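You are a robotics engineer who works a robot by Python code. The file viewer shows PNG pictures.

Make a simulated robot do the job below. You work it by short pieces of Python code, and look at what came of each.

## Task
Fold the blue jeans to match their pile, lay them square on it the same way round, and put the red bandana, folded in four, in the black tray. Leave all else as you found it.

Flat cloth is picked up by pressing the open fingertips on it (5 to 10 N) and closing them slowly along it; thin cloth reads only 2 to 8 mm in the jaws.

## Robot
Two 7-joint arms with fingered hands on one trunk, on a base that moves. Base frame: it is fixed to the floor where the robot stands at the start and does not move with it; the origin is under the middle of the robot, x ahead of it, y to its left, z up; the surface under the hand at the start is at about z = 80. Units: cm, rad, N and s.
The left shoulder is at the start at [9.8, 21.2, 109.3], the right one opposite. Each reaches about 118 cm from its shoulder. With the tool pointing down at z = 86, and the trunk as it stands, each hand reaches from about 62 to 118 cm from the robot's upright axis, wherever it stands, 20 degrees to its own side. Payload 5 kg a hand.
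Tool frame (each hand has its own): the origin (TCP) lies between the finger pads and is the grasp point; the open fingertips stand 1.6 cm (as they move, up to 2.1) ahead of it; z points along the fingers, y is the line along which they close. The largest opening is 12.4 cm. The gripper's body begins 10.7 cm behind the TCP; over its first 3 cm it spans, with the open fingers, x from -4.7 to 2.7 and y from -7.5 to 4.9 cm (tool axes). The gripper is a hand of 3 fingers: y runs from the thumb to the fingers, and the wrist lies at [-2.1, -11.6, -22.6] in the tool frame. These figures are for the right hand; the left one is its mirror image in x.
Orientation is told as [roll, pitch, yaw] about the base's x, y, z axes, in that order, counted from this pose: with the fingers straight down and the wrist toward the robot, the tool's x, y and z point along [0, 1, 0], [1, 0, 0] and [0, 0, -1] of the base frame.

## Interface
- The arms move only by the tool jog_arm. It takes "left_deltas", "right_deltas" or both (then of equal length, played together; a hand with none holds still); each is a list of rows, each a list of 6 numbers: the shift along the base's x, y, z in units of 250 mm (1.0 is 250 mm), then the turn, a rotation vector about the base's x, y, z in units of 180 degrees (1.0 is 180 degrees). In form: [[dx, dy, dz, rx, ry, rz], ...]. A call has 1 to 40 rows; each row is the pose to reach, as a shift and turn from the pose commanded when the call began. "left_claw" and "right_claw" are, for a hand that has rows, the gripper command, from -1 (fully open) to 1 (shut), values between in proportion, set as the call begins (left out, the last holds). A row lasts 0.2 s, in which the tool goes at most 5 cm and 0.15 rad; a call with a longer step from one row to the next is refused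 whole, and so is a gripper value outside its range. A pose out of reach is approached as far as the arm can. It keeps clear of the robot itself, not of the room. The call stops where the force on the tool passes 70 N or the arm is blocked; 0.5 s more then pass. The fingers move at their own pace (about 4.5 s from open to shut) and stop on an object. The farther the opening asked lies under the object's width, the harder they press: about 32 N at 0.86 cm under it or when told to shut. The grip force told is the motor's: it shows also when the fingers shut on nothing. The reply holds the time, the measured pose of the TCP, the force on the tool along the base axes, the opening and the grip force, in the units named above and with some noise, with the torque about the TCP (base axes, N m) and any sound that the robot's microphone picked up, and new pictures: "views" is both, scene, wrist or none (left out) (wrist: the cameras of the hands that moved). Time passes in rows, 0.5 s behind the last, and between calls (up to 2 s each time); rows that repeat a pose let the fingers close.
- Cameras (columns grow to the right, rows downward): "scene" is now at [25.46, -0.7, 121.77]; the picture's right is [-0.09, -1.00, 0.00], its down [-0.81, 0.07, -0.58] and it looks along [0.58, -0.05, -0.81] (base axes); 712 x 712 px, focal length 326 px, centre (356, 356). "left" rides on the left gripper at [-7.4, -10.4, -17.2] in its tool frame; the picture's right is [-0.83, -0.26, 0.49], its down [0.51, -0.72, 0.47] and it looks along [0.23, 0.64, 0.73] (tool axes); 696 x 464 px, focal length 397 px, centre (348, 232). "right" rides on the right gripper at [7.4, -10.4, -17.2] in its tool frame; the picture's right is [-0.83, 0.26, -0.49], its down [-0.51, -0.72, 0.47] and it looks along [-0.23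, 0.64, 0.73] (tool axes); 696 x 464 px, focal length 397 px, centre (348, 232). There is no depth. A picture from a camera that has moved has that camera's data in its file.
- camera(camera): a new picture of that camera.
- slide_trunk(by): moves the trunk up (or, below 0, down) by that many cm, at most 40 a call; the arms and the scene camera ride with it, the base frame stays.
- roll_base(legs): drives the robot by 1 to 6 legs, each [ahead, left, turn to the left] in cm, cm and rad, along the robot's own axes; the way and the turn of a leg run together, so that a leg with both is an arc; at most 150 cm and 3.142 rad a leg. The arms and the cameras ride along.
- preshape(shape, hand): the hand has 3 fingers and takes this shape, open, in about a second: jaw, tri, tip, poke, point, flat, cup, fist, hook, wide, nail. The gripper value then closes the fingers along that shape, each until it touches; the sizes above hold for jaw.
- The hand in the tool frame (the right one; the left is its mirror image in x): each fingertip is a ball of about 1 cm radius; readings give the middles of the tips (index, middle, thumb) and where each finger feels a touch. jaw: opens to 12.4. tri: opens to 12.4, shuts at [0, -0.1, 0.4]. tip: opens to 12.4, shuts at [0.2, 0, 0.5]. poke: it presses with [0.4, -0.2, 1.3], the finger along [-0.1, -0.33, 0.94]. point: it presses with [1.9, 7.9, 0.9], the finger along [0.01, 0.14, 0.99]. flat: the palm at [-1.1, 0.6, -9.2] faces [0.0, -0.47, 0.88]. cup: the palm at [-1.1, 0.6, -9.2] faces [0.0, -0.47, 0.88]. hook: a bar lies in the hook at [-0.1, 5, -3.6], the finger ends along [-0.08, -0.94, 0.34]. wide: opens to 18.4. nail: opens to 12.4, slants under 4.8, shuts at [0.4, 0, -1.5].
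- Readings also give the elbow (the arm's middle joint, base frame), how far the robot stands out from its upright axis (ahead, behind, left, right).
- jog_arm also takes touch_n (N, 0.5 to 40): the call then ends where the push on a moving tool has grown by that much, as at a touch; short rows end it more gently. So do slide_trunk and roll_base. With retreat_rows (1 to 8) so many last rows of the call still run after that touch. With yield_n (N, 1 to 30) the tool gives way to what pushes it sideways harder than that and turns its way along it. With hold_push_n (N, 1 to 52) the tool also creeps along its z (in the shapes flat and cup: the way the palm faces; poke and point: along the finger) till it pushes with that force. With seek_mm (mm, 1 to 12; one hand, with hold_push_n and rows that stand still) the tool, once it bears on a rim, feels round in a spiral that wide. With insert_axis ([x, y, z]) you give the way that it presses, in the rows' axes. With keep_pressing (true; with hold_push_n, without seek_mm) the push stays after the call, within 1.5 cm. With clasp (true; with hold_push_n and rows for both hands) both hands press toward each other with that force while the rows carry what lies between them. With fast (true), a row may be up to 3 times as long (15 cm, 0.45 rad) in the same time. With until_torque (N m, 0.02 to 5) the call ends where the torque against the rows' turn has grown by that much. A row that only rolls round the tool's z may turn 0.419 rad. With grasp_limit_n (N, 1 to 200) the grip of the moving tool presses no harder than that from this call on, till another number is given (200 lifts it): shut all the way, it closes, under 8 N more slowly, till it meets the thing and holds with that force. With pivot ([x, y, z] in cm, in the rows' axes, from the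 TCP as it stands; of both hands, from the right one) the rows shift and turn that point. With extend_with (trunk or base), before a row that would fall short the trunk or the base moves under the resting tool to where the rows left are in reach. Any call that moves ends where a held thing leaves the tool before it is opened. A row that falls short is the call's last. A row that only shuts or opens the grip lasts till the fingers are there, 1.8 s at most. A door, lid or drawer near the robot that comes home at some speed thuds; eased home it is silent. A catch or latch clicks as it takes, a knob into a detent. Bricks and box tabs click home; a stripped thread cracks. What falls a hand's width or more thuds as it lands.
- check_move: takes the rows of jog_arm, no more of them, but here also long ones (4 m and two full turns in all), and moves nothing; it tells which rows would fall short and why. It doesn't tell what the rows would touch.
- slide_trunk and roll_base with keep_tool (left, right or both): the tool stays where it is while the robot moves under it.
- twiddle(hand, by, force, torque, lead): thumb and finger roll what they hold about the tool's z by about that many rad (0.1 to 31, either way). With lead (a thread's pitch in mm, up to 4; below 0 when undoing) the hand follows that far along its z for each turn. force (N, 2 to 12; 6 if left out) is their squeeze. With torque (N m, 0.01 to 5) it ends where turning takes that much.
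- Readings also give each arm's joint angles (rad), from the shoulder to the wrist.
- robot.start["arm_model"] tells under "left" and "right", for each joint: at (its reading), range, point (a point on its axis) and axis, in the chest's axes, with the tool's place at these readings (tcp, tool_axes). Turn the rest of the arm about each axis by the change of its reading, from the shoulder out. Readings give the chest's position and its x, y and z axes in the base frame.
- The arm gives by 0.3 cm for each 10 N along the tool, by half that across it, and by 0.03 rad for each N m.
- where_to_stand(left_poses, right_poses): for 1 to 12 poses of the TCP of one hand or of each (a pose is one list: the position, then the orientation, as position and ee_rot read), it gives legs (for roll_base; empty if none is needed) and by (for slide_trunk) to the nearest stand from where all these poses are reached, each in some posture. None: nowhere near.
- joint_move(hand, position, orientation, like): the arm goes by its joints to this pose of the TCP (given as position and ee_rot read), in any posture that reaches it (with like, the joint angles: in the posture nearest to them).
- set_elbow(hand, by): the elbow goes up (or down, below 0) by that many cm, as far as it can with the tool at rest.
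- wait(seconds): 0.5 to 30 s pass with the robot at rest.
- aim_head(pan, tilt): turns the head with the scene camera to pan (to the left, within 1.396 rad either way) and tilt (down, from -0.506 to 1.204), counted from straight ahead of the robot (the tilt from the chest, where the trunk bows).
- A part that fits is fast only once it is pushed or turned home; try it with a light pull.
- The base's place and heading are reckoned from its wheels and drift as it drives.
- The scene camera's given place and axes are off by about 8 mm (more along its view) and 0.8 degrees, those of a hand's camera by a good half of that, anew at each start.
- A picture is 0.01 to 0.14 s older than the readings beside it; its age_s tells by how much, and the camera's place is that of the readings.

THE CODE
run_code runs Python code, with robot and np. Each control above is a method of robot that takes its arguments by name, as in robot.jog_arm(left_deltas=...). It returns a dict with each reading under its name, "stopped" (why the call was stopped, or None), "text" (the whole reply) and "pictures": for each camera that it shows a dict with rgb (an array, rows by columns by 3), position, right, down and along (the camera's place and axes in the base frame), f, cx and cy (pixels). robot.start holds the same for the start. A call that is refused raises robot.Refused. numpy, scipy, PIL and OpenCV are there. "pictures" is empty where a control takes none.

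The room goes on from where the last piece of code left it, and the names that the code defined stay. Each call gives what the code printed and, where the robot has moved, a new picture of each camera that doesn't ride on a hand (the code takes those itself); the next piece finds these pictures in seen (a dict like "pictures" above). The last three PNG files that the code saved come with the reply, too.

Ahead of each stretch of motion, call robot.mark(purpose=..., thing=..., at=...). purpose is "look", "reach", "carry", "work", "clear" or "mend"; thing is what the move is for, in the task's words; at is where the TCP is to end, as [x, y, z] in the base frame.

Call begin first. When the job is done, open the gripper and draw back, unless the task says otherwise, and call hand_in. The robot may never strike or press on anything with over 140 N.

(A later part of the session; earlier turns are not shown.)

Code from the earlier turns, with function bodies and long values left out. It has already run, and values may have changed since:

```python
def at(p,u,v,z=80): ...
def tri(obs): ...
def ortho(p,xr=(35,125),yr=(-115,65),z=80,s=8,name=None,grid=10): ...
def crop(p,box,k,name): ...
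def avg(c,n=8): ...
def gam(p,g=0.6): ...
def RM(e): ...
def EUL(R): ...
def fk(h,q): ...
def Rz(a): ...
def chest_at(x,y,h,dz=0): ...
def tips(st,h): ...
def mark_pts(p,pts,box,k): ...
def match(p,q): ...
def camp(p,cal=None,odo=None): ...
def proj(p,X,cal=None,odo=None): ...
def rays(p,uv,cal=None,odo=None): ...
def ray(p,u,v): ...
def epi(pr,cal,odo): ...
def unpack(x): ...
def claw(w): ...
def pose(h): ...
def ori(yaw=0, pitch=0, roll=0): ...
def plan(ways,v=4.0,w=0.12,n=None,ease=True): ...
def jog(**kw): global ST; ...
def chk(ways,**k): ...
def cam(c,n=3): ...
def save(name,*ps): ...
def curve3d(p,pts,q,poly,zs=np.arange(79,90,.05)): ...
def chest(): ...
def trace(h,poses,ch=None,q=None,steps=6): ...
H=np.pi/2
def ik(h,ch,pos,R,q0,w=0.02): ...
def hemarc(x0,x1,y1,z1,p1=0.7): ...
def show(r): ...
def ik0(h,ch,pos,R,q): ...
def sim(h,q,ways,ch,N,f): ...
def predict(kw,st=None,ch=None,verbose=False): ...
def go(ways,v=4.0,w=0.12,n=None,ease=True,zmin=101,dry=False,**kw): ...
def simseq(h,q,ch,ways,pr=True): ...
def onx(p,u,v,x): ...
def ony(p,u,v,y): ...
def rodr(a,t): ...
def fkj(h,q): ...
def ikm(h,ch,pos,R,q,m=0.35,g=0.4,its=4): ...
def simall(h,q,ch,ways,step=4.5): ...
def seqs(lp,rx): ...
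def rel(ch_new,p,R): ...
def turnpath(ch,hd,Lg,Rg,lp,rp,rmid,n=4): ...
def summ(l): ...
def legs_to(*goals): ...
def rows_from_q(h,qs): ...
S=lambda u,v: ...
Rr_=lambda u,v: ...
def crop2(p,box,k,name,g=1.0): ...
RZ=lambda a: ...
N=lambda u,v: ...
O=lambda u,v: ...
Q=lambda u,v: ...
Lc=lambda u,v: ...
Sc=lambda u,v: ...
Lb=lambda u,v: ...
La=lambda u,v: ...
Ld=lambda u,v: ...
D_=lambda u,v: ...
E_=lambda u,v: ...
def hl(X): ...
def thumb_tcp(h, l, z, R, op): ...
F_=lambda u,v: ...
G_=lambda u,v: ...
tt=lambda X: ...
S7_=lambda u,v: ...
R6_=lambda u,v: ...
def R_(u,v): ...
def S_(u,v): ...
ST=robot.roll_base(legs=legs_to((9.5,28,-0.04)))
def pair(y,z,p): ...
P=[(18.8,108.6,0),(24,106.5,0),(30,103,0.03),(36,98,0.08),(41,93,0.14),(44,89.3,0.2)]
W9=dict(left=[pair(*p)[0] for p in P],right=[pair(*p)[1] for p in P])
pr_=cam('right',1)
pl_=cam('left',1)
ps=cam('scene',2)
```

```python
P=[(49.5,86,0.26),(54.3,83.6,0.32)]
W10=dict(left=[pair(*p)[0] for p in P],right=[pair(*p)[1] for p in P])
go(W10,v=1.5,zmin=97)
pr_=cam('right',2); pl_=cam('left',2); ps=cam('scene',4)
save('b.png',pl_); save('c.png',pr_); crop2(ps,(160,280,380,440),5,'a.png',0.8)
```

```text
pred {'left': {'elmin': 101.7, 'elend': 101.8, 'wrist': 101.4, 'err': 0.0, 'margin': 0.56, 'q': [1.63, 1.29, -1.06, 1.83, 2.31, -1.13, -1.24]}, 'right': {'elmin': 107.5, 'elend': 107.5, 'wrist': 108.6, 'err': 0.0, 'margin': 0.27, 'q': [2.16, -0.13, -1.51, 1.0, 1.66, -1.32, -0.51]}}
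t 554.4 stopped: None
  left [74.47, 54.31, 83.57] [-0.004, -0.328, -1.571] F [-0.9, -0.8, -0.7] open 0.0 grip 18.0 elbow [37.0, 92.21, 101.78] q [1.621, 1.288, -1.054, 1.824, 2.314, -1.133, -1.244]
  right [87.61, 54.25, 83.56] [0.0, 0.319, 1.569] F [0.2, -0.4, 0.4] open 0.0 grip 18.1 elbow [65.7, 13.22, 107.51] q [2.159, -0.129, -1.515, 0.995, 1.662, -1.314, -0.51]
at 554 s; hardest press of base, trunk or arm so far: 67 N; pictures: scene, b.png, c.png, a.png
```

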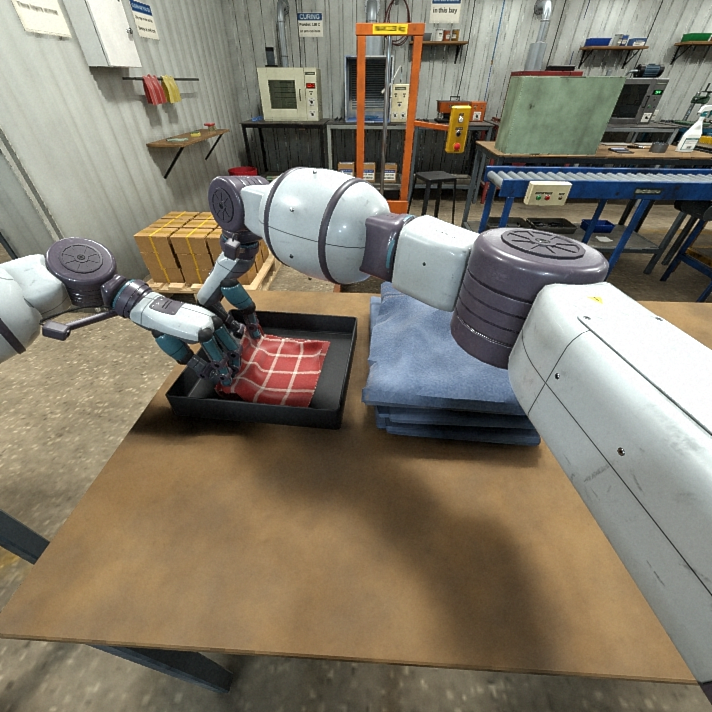

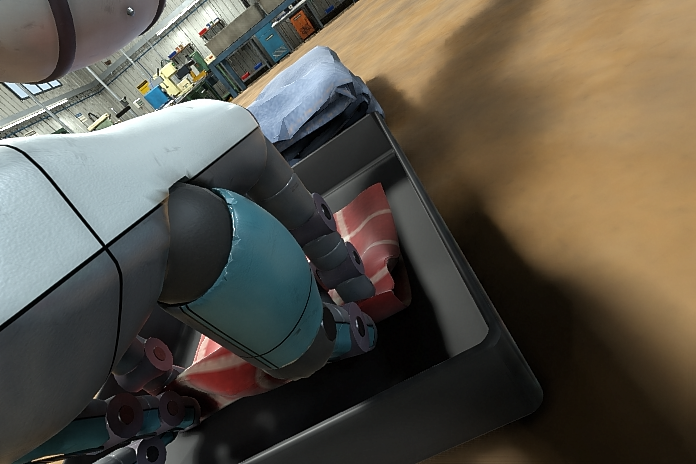

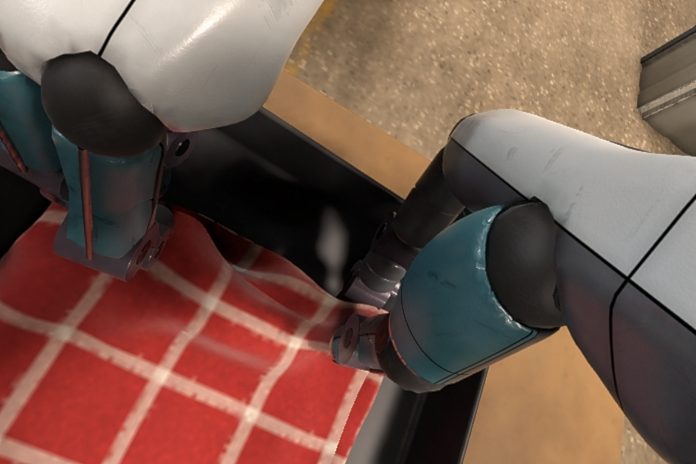

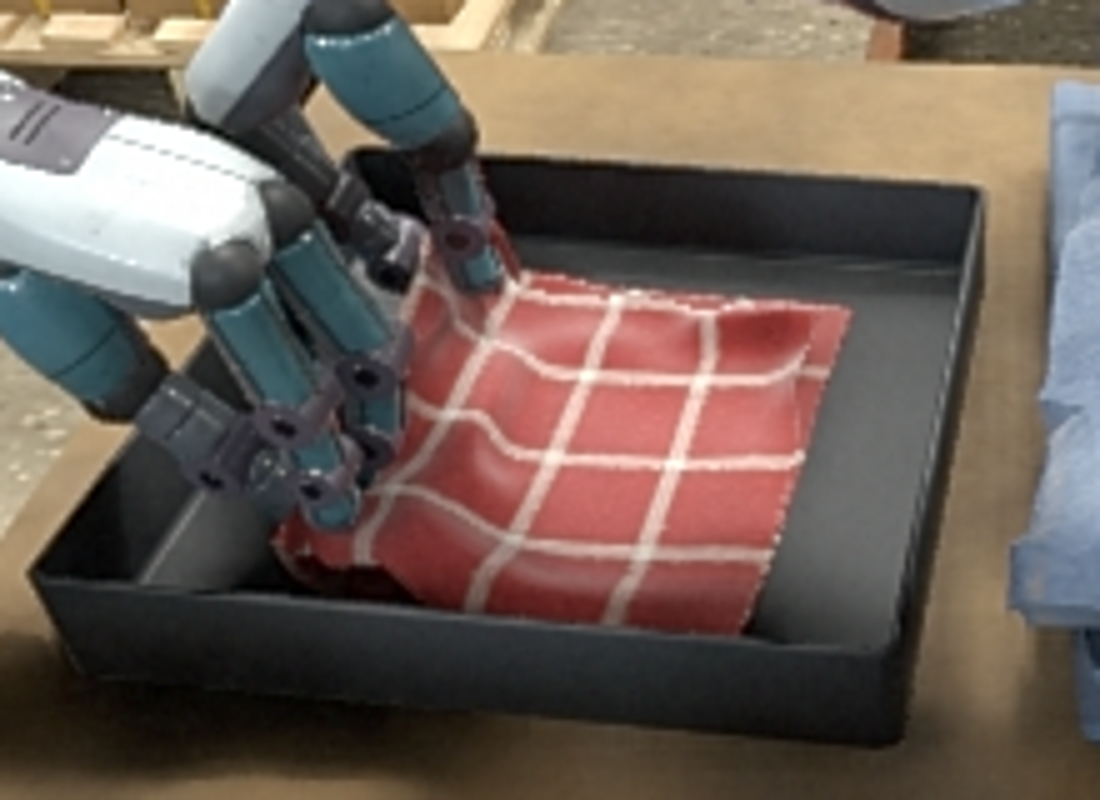

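```python
robot.mark(purpose="clear", thing="red bandana", at=[74.5,54,97])
W11=dict(left=[pair(54.2,84.3,0.2)[0]],right=[pair(54.2,84.3,0.2)[1]])
go(W11,n=5,zmin=97,left_claw=claw(3.2),right_claw=claw(3.2))
P=[(54.8,88.5,0.15),(53,98,0.0)]
W12=dict(left=[pair(*p)[0] for p in P],right=[pair(*p)[1] for p in P])
go(W12,v=2.0,zmin=97)
pr_=cam('right',2); pl_=cam('left',2); ps=cam('scene',4)
save('b.png',pl_); save('c.png',pr_); crop2(ps,(160,280,380,440),5,'a.png',0.8)
```

```text
pred {'left': {'elmin': 101.8, 'elend': 102.4, 'wrist': 101.5, 'err': 0.0, 'margin': 0.56, 'q': [1.69, 1.27, -1.07, 1.86, 2.17, -1.17, -1.11]}, 'right': {'elmin': 106.4, 'elend': 106.4, 'wrist': 108.6, 'err': 0.0, 'margin': 0.28, 'q': [2.13, -0.06, -1.47, 1.08, 1.68, -1.24, -0.51]}}
t 556.0 stopped: None
  left [74.58, 54.24, 84.26] [0.0, -0.195, -1.569] F [-1.2, -0.8, -0.6] open 3.28 grip 0.1 elbow [38.22, 91.81, 102.29] q [1.686, 1.269, -1.066, 1.861, 2.166, -1.176, -1.105]
  right [87.57, 54.18, 84.2] [0.0, 0.206, 1.576] F [0.4, 0.1, 0.0] open 3.36 grip 0.1 elbow [65.99, 10.1, 106.31] q [2.128, -0.066, -1.464, 1.072, 1.67, -1.248, -0.518]
pred {'left': {'elmin': 102.4, 'elend': 105.9, 'wrist': 104.8, 'err': 0.0, 'margin': 0.55, 'q': [1.96, 1.18, -1.02, 1.89, 2.05, -1.45, -0.78]}, 'right': {'elmin': 106.4, 'elend': 110.2, 'wrist': 109.1, 'err': 0.0, 'margin': 0.34, 'q': [2.2, 0.03, -1.31, 1.17, 1.77, -1.24, -0.5]}}
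t 558.6 stopped: None
  left [74.49, 52.94, 98.01] [0.002, 0.0, -1.567] F [-1.0, -0.3, -0.5] open 3.28 grip 0.1 elbow [43.31, 89.9, 105.9] q [1.962, 1.176, -1.025, 1.89, 2.049, -1.452, -0.777]
  right [87.5, 53.05, 97.95] [-0.002, 0.003, 1.569] F [0.4, 0.4, -0.3] open 3.33 grip 0.2 elbow [66.29, 4.9, 111.9] q [2.243, 0.044, -1.375, 1.175, 1.836, -1.201, -0.51]
at 559 s; hardest press of base, trunk or arm so far: 67 N; pictures: scene, b.png, c.png, a.png
```

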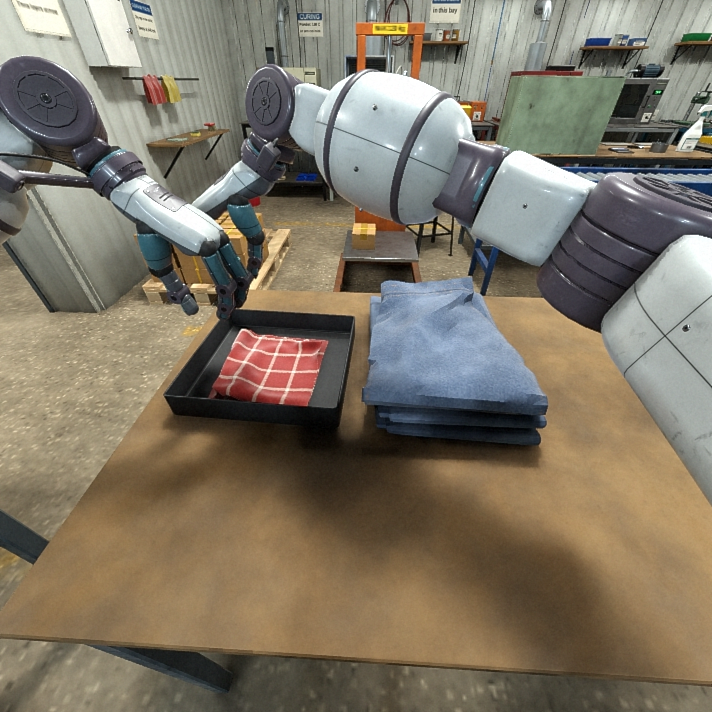

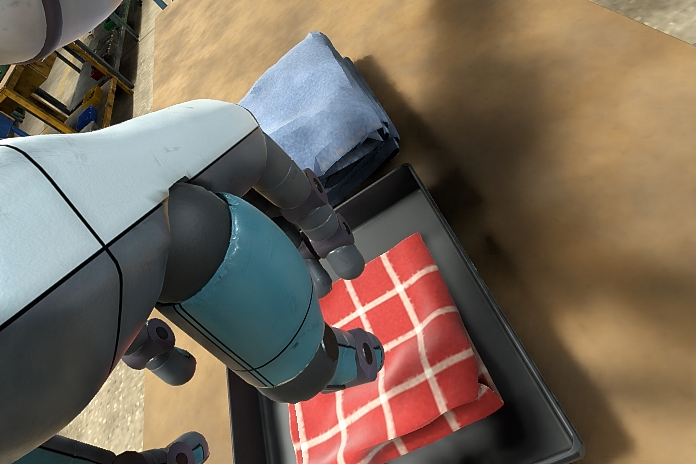

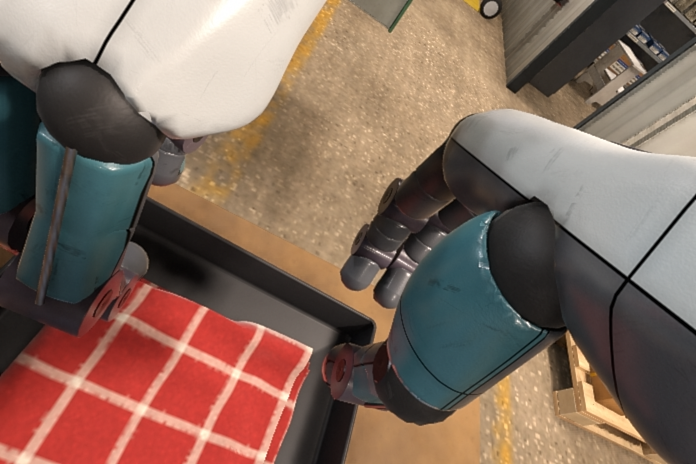

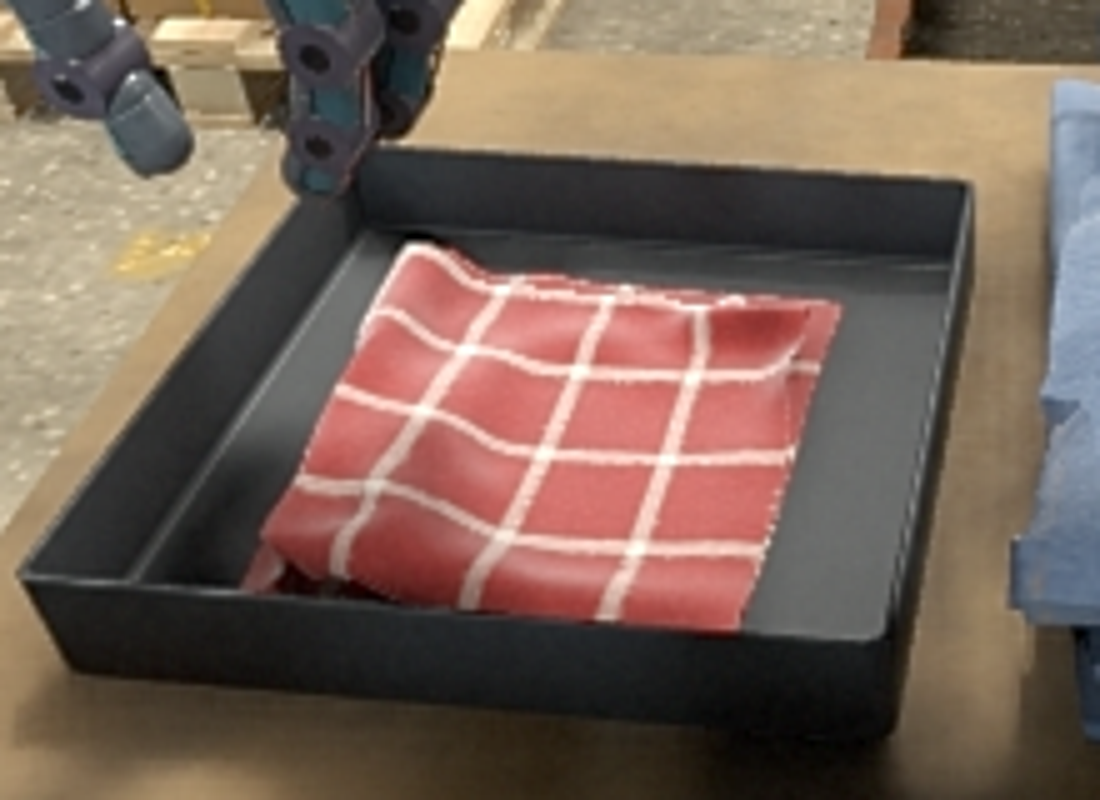

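```python
ps=cam('scene',6); pl_=cam('left',4); pr_=cam('right',4)
ortho(ps,xr=(62,100),yr=(28,66),z=80.8,s=24,name='a.png',grid=5)
crop2(pl_,(280,200,540,464),4,'b.png',0.9)
crop2(ps,(350,260,570,460),5,'c.png',0.9)
```

```text
at 559 s; hardest press of base, trunk or arm so far: 67 N; pictures: a.png, b.png, c.png
```

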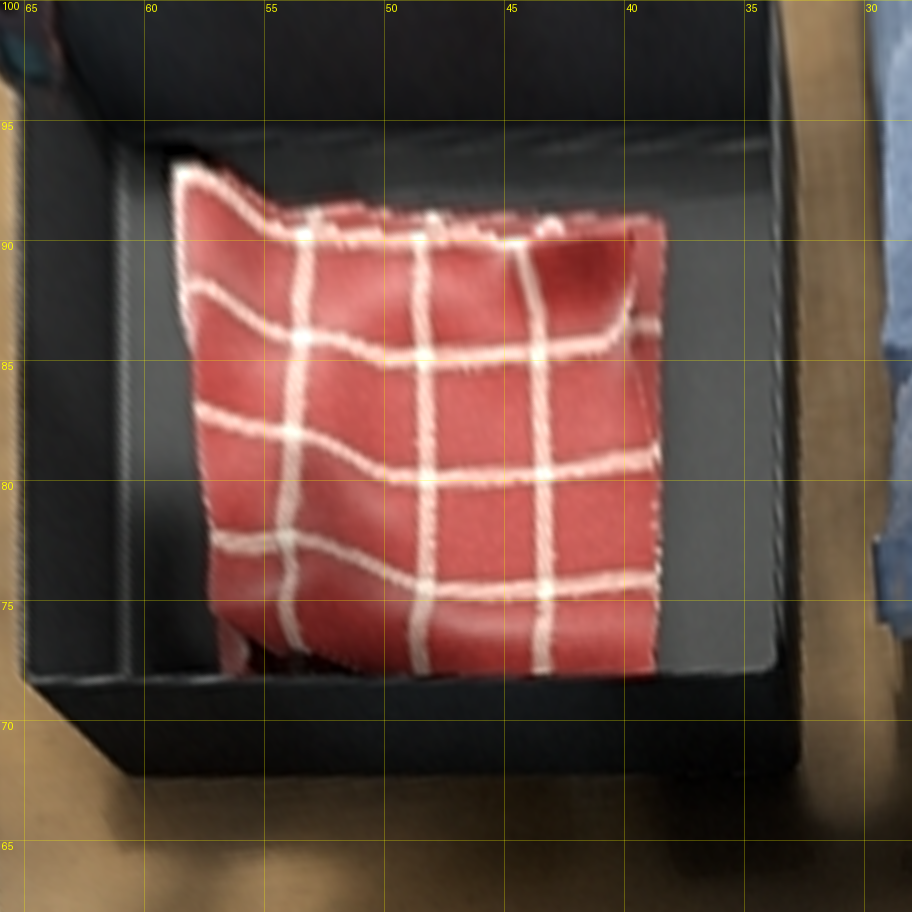

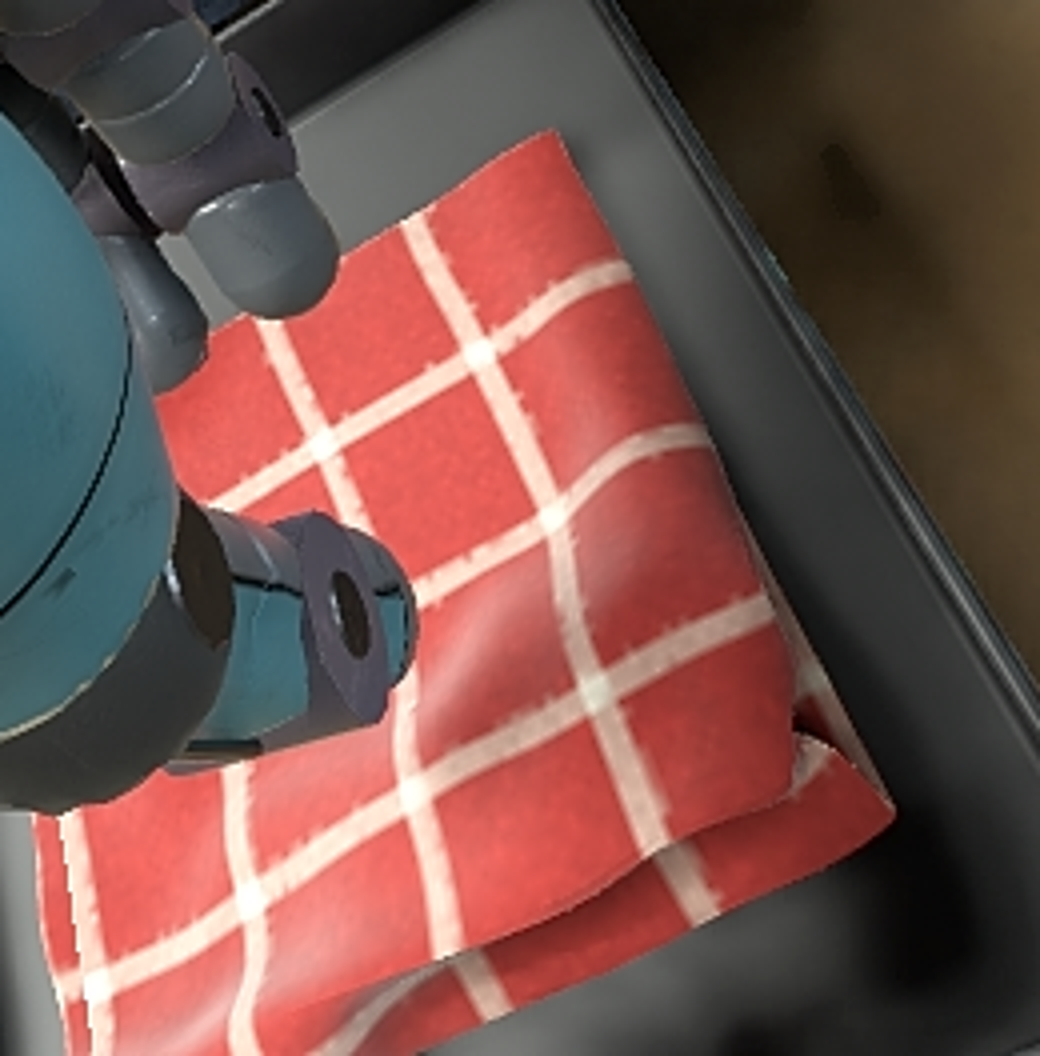

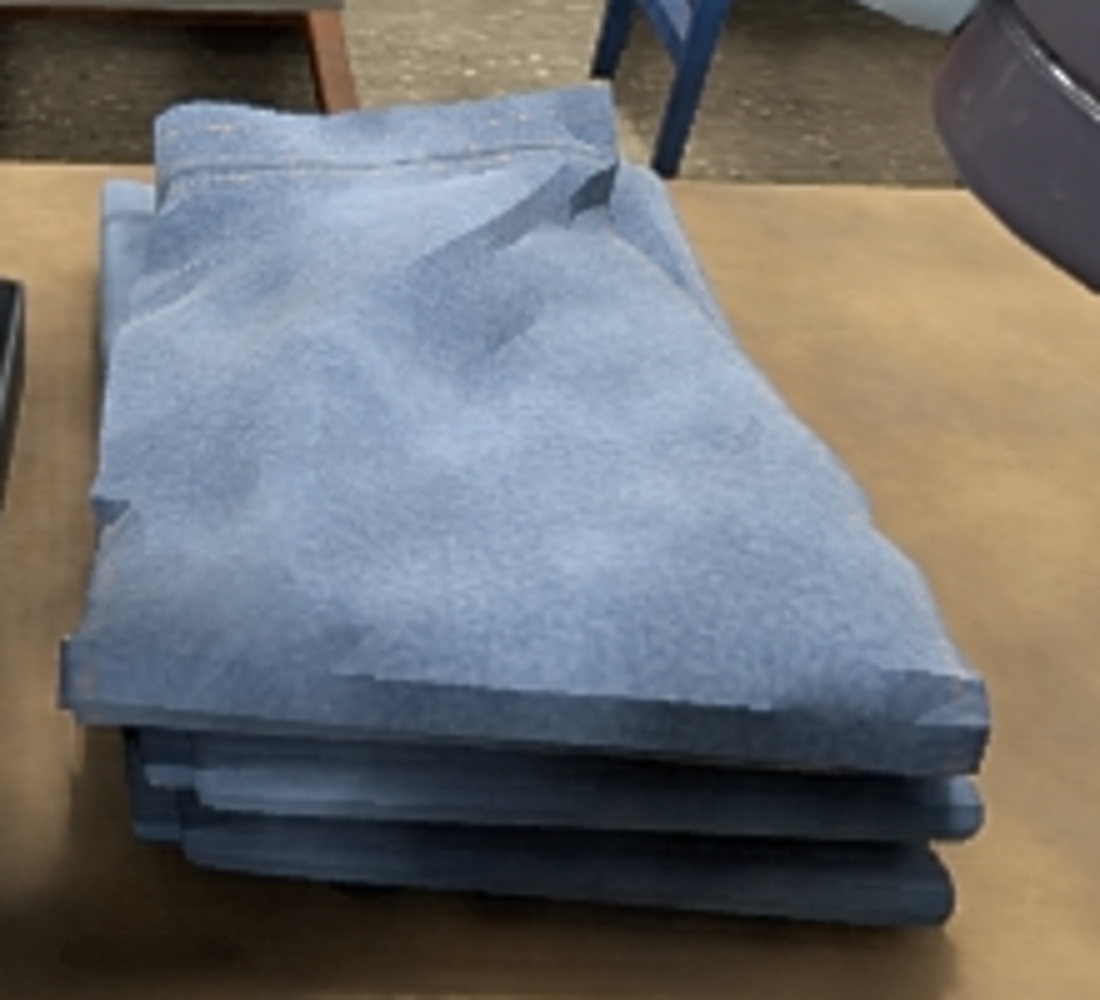

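```python
robot.mark(purpose="clear", thing="red bandana", at=[70,8,106])
W13=dict(left=[((70,55,103),ori(-1.2,0,0))],right=[((85,30,101),ori(1.3,0,0))])
go(W13,v=3.5,zmin=100,left_claw=-1,right_claw=-1)
pr_=cam('right',4); pl_=cam('left',2); ps=cam('scene',4)
save('b.png',pr_); save('c.png',pl_); crop2(ps,(160,280,380,440),5,'a.png',0.8)
```

```text
pred {'left': {'elmin': 106.0, 'elend': 108.5, 'wrist': 120.8, 'err': 0.0, 'margin': 0.45, 'q': [2.02, 1.34, -0.99, 2.06, 1.98, -1.36, -0.39]}, 'right': {'elmin': 111.9, 'elend': 112.9, 'wrist': 120.7, 'err': 0.0, 'margin': 0.47, 'q': [2.27, 0.53, -1.36, 1.63, 1.8, -1.18, -0.24]}}
t 561.1 stopped: None
  left [69.97, 54.99, 103.04] [-0.002, -0.004, -1.203] F [-1.2, -0.4, -0.5] open 11.72 grip 0.0 elbow [36.41, 93.07, 108.8] q [2.033, 1.34, -1.004, 2.058, 1.991, -1.349, -0.396]
  right [85.11, 29.92, 101.04] [-0.002, -0.007, 1.297] F [0.4, 0.1, -0.3] open 11.66 grip 0.1 elbow [60.1, -17.7, 112.91] q [2.269, 0.536, -1.365, 1.634, 1.798, -1.171, -0.243]
at 568 s; hardest press of base, trunk or arm so far: 67 N; pictures: scene, b.png, c.png, a.png
```

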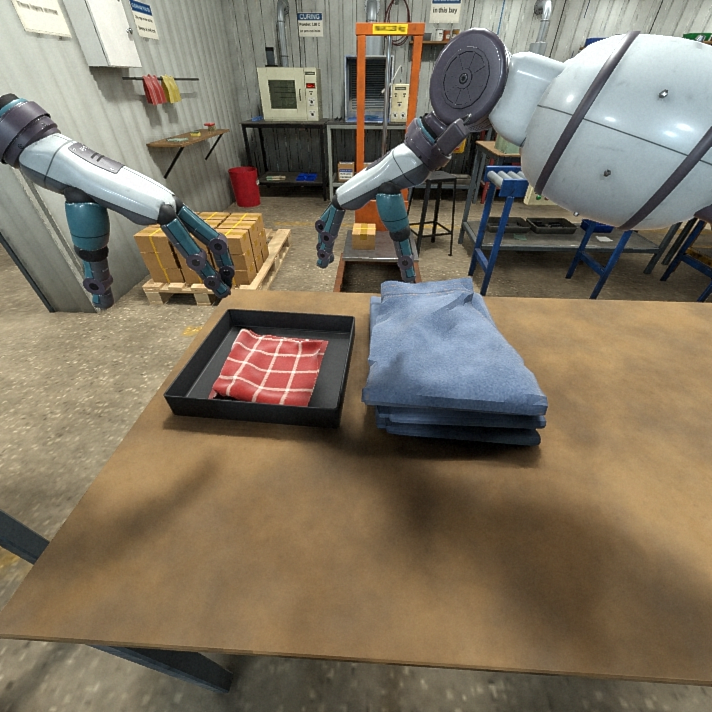

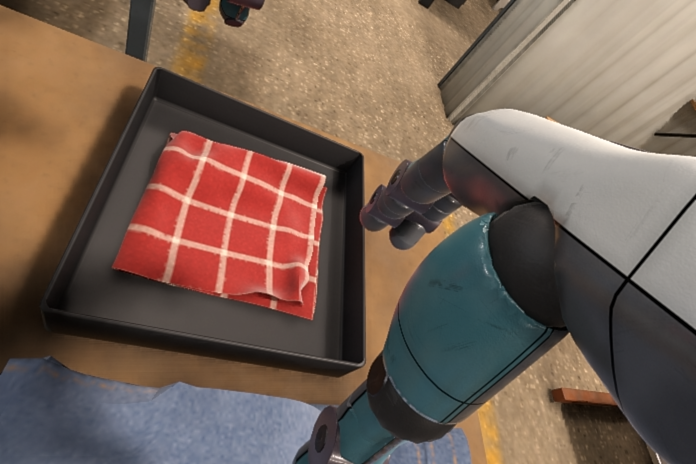

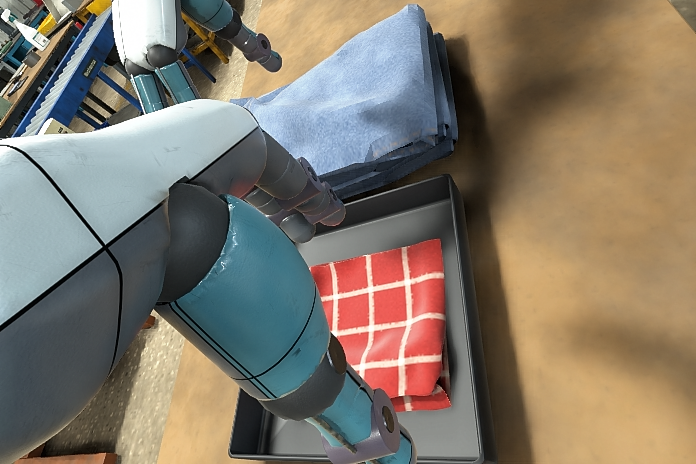

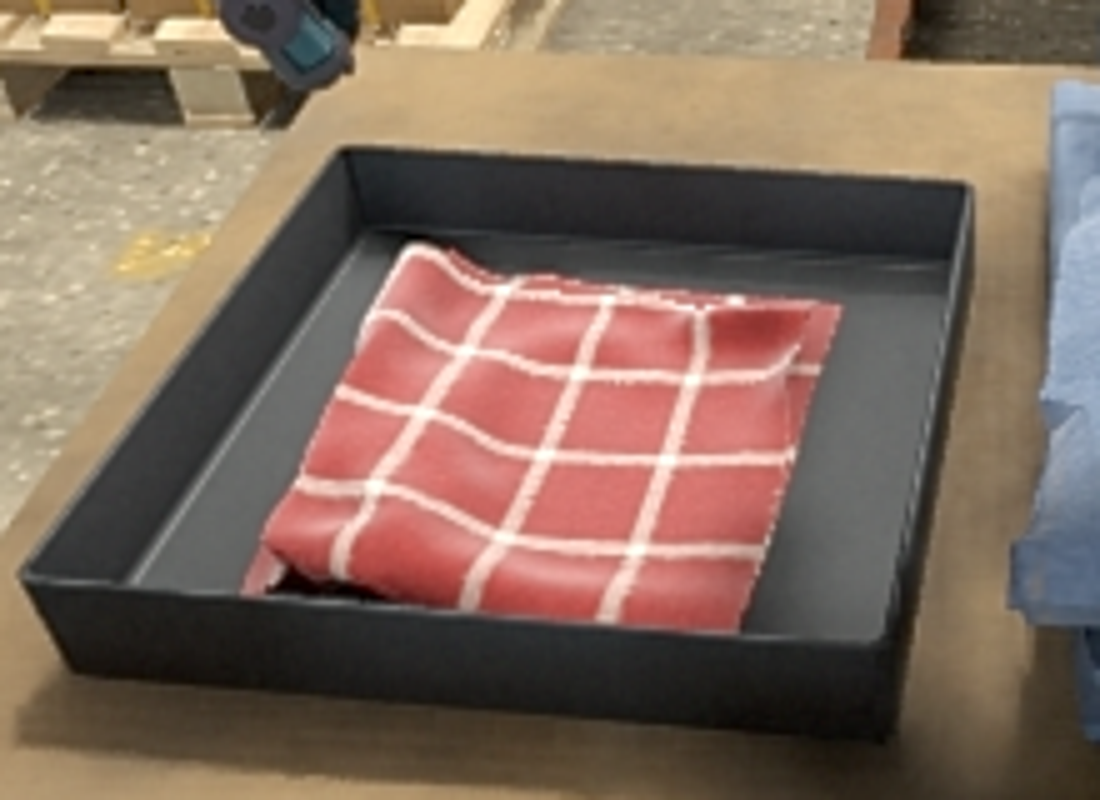

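```python
crop2(pr_,(95,110,345,340),4.5,'b.png',0.8)
c1=tri([(pr_,314,320),(ps,160+840/5,280+305/5)]); c2=tri([(pr_,113,267),(pl_,440,239)]); c3=tri([(pr_,325,176),(ps,160+412/5,280+243/5)])
c4=tri([(pr_,171,134),(pl_,451,406)]); c5=tri([(pr_,299,301),(ps,160+808/5,280+308/5)])
for c in (c1,c2,c3,c4,c5): print(c)
print('bulge',tri([(pr_,204,158),(ps,160+375/5,280+485/5)]))
print('flat',tri([(pr_,224,253),(ps,160+667/5,280+458/5)]))
```

```text
(array([91.44, 38.31, 80.16]), [array([ 0.5, -1.2]), array([0.6, 0.3])])
(array([71.35, 38.48, 81.1 ]), [array([-1.7,  0.2]), array([-1. ,  0.5])])
(array([90.5 , 56.92, 82.6 ]), [array([ 0.7, -1.2]), array([0.6, 0.6])])
(array([71.8 , 56.5 , 80.17]), [array([-0.4,  0. ]), array([-0.4,  0.1])])
(array([88.78, 39.17, 81.98]), [array([ 0.4, -0.8]), array([0.4, 0.2])])
bulge (array([75.91, 52.85, 82.47]), [array([ 0.3, -0.5]), array([0.3, 0.2])])
flat (array([80.55, 43.27, 80.47]), [array([ 0.7, -1.3]), array([0.6, 0.4])])
at 568 s; hardest press of base, trunk or arm so far: 67 N; pictures: b.png
```

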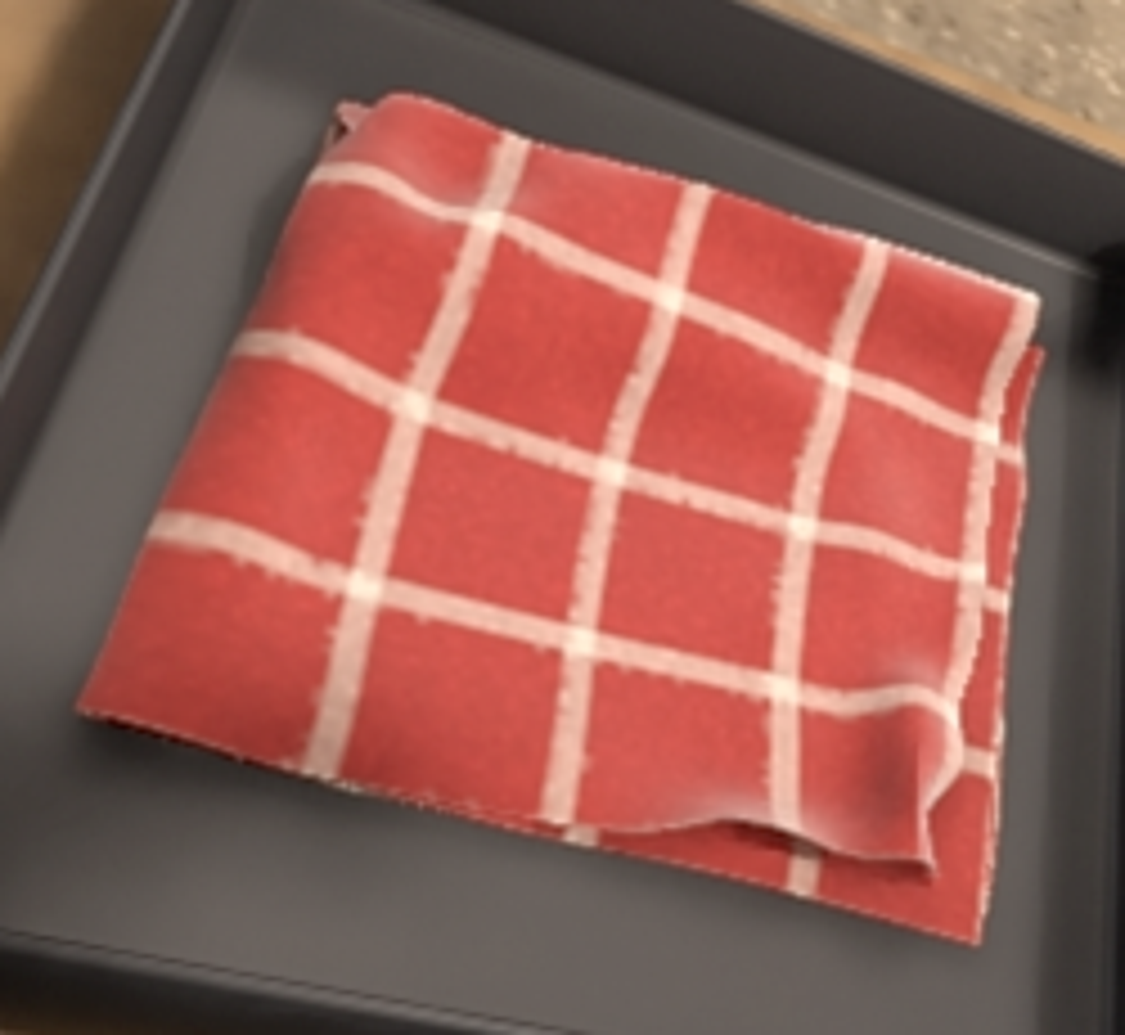

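```python
robot.mark(purpose="clear", thing="red bandana", at=[66,-4,106])
W14=dict(left=[((63,55,106),ori(-1.1,0,0))],right=[((66,-4,106),ori(0.9,0,0))])
go(W14,v=4.0,zmin=100)
ps=cam('scene',4)
ortho(ps,xr=(55,120),yr=(-10,70),z=85,s=12,name='a.png',grid=5)
print(ST['text'][-300:])
```

```text
pred {'left': {'elmin': 108.8, 'elend': 110.3, 'wrist': 125.6, 'err': 0.0, 'margin': 0.3, 'q': [2.08, 1.46, -0.96, 2.22, 2.02, -1.34, -0.22]}, 'right': {'elmin': 112.1, 'elend': 112.1, 'wrist': 123.7, 'err': 0.0, 'margin': 0.37, 'q': [2.34, 1.36, -1.26, 2.14, 1.92, -1.29, -0.11]}}
t 571.6 stopped: None
  left [62.96, 55.04, 106.0] [-0.002, 0.0, -1.098] F [-1.2, -0.5, -0.4] open 11.72 grip 0.1 elbow [30.88, 94.71, 110.19] q [2.072, 1.457, -0.942, 2.217, 2.023, -1.346, -0.22]
  right [65.86, -3.95, 105.95] [0.007, 0.0, 0.905] F [0.6, -0.1, -0.3] open 11.66 grip 0.0 elbow [29.29, -41.11, 111.81] q [2.304, 1.361, -1.22, 2.142, 1.925, -1.295, -0.108]

robot x, y, heading: [9.56, 27.3, -0.043]
stands out: [65.0, 30.0, 77.0, 76.0]
chest position: [17.7, 26.8, 110.31]
chest axes: [[0.8091, -0.037, -0.5865], [0.0457, 0.999, 0.0], [0.5859, -0.0268, 0.8099]]
head pan, tilt: [0.15, 0.702]
hardest press of base, trunk or arm so far: 67 N
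stops so far: 2
at 574 s; hardest press of base, trunk or arm so far: 67 N; pictures: scene, a.png
```

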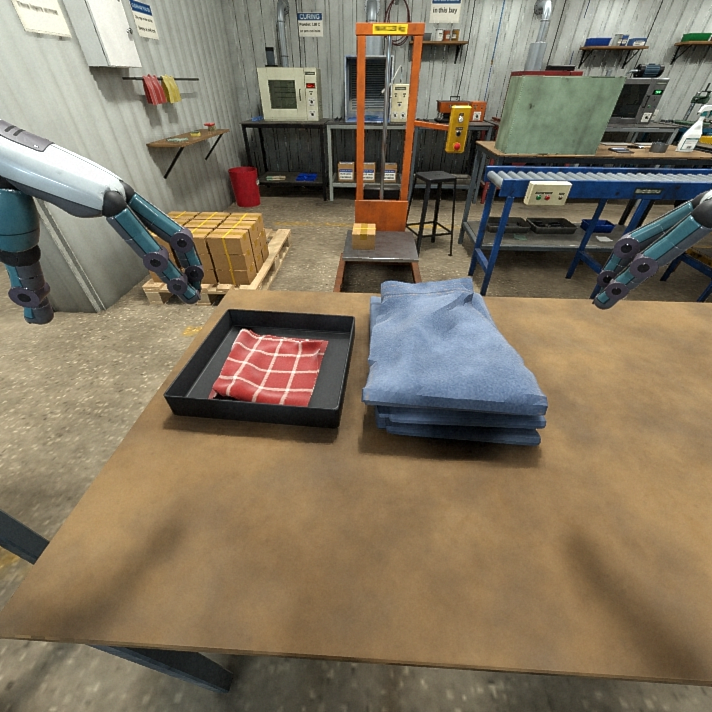

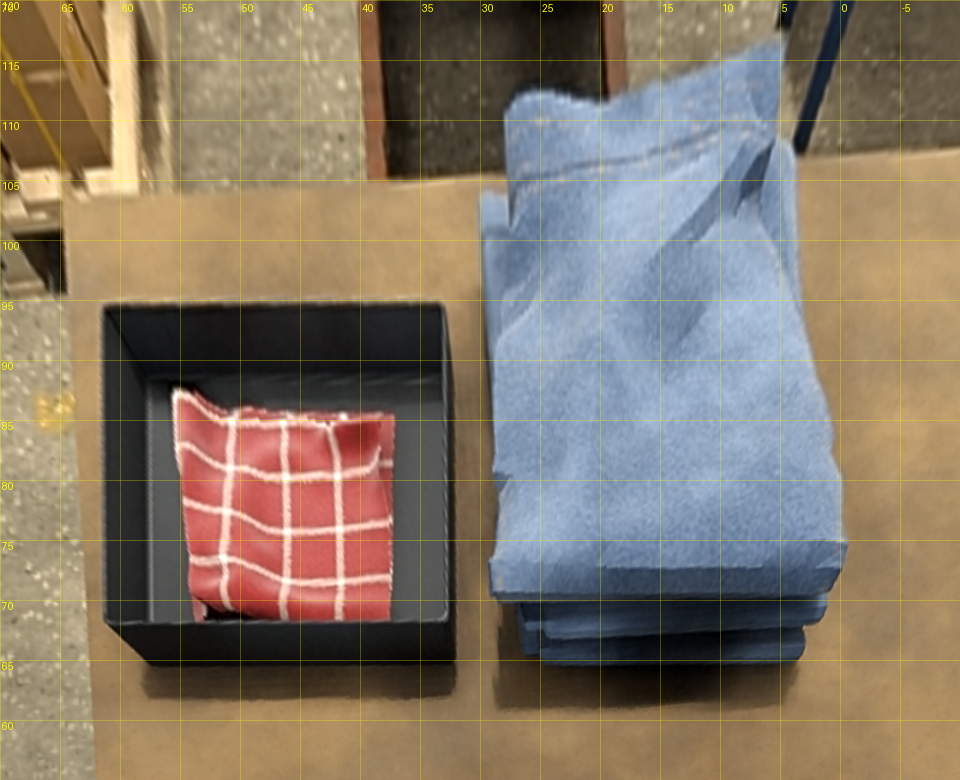

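Request:
hand_in()

```text
Handed in.
```

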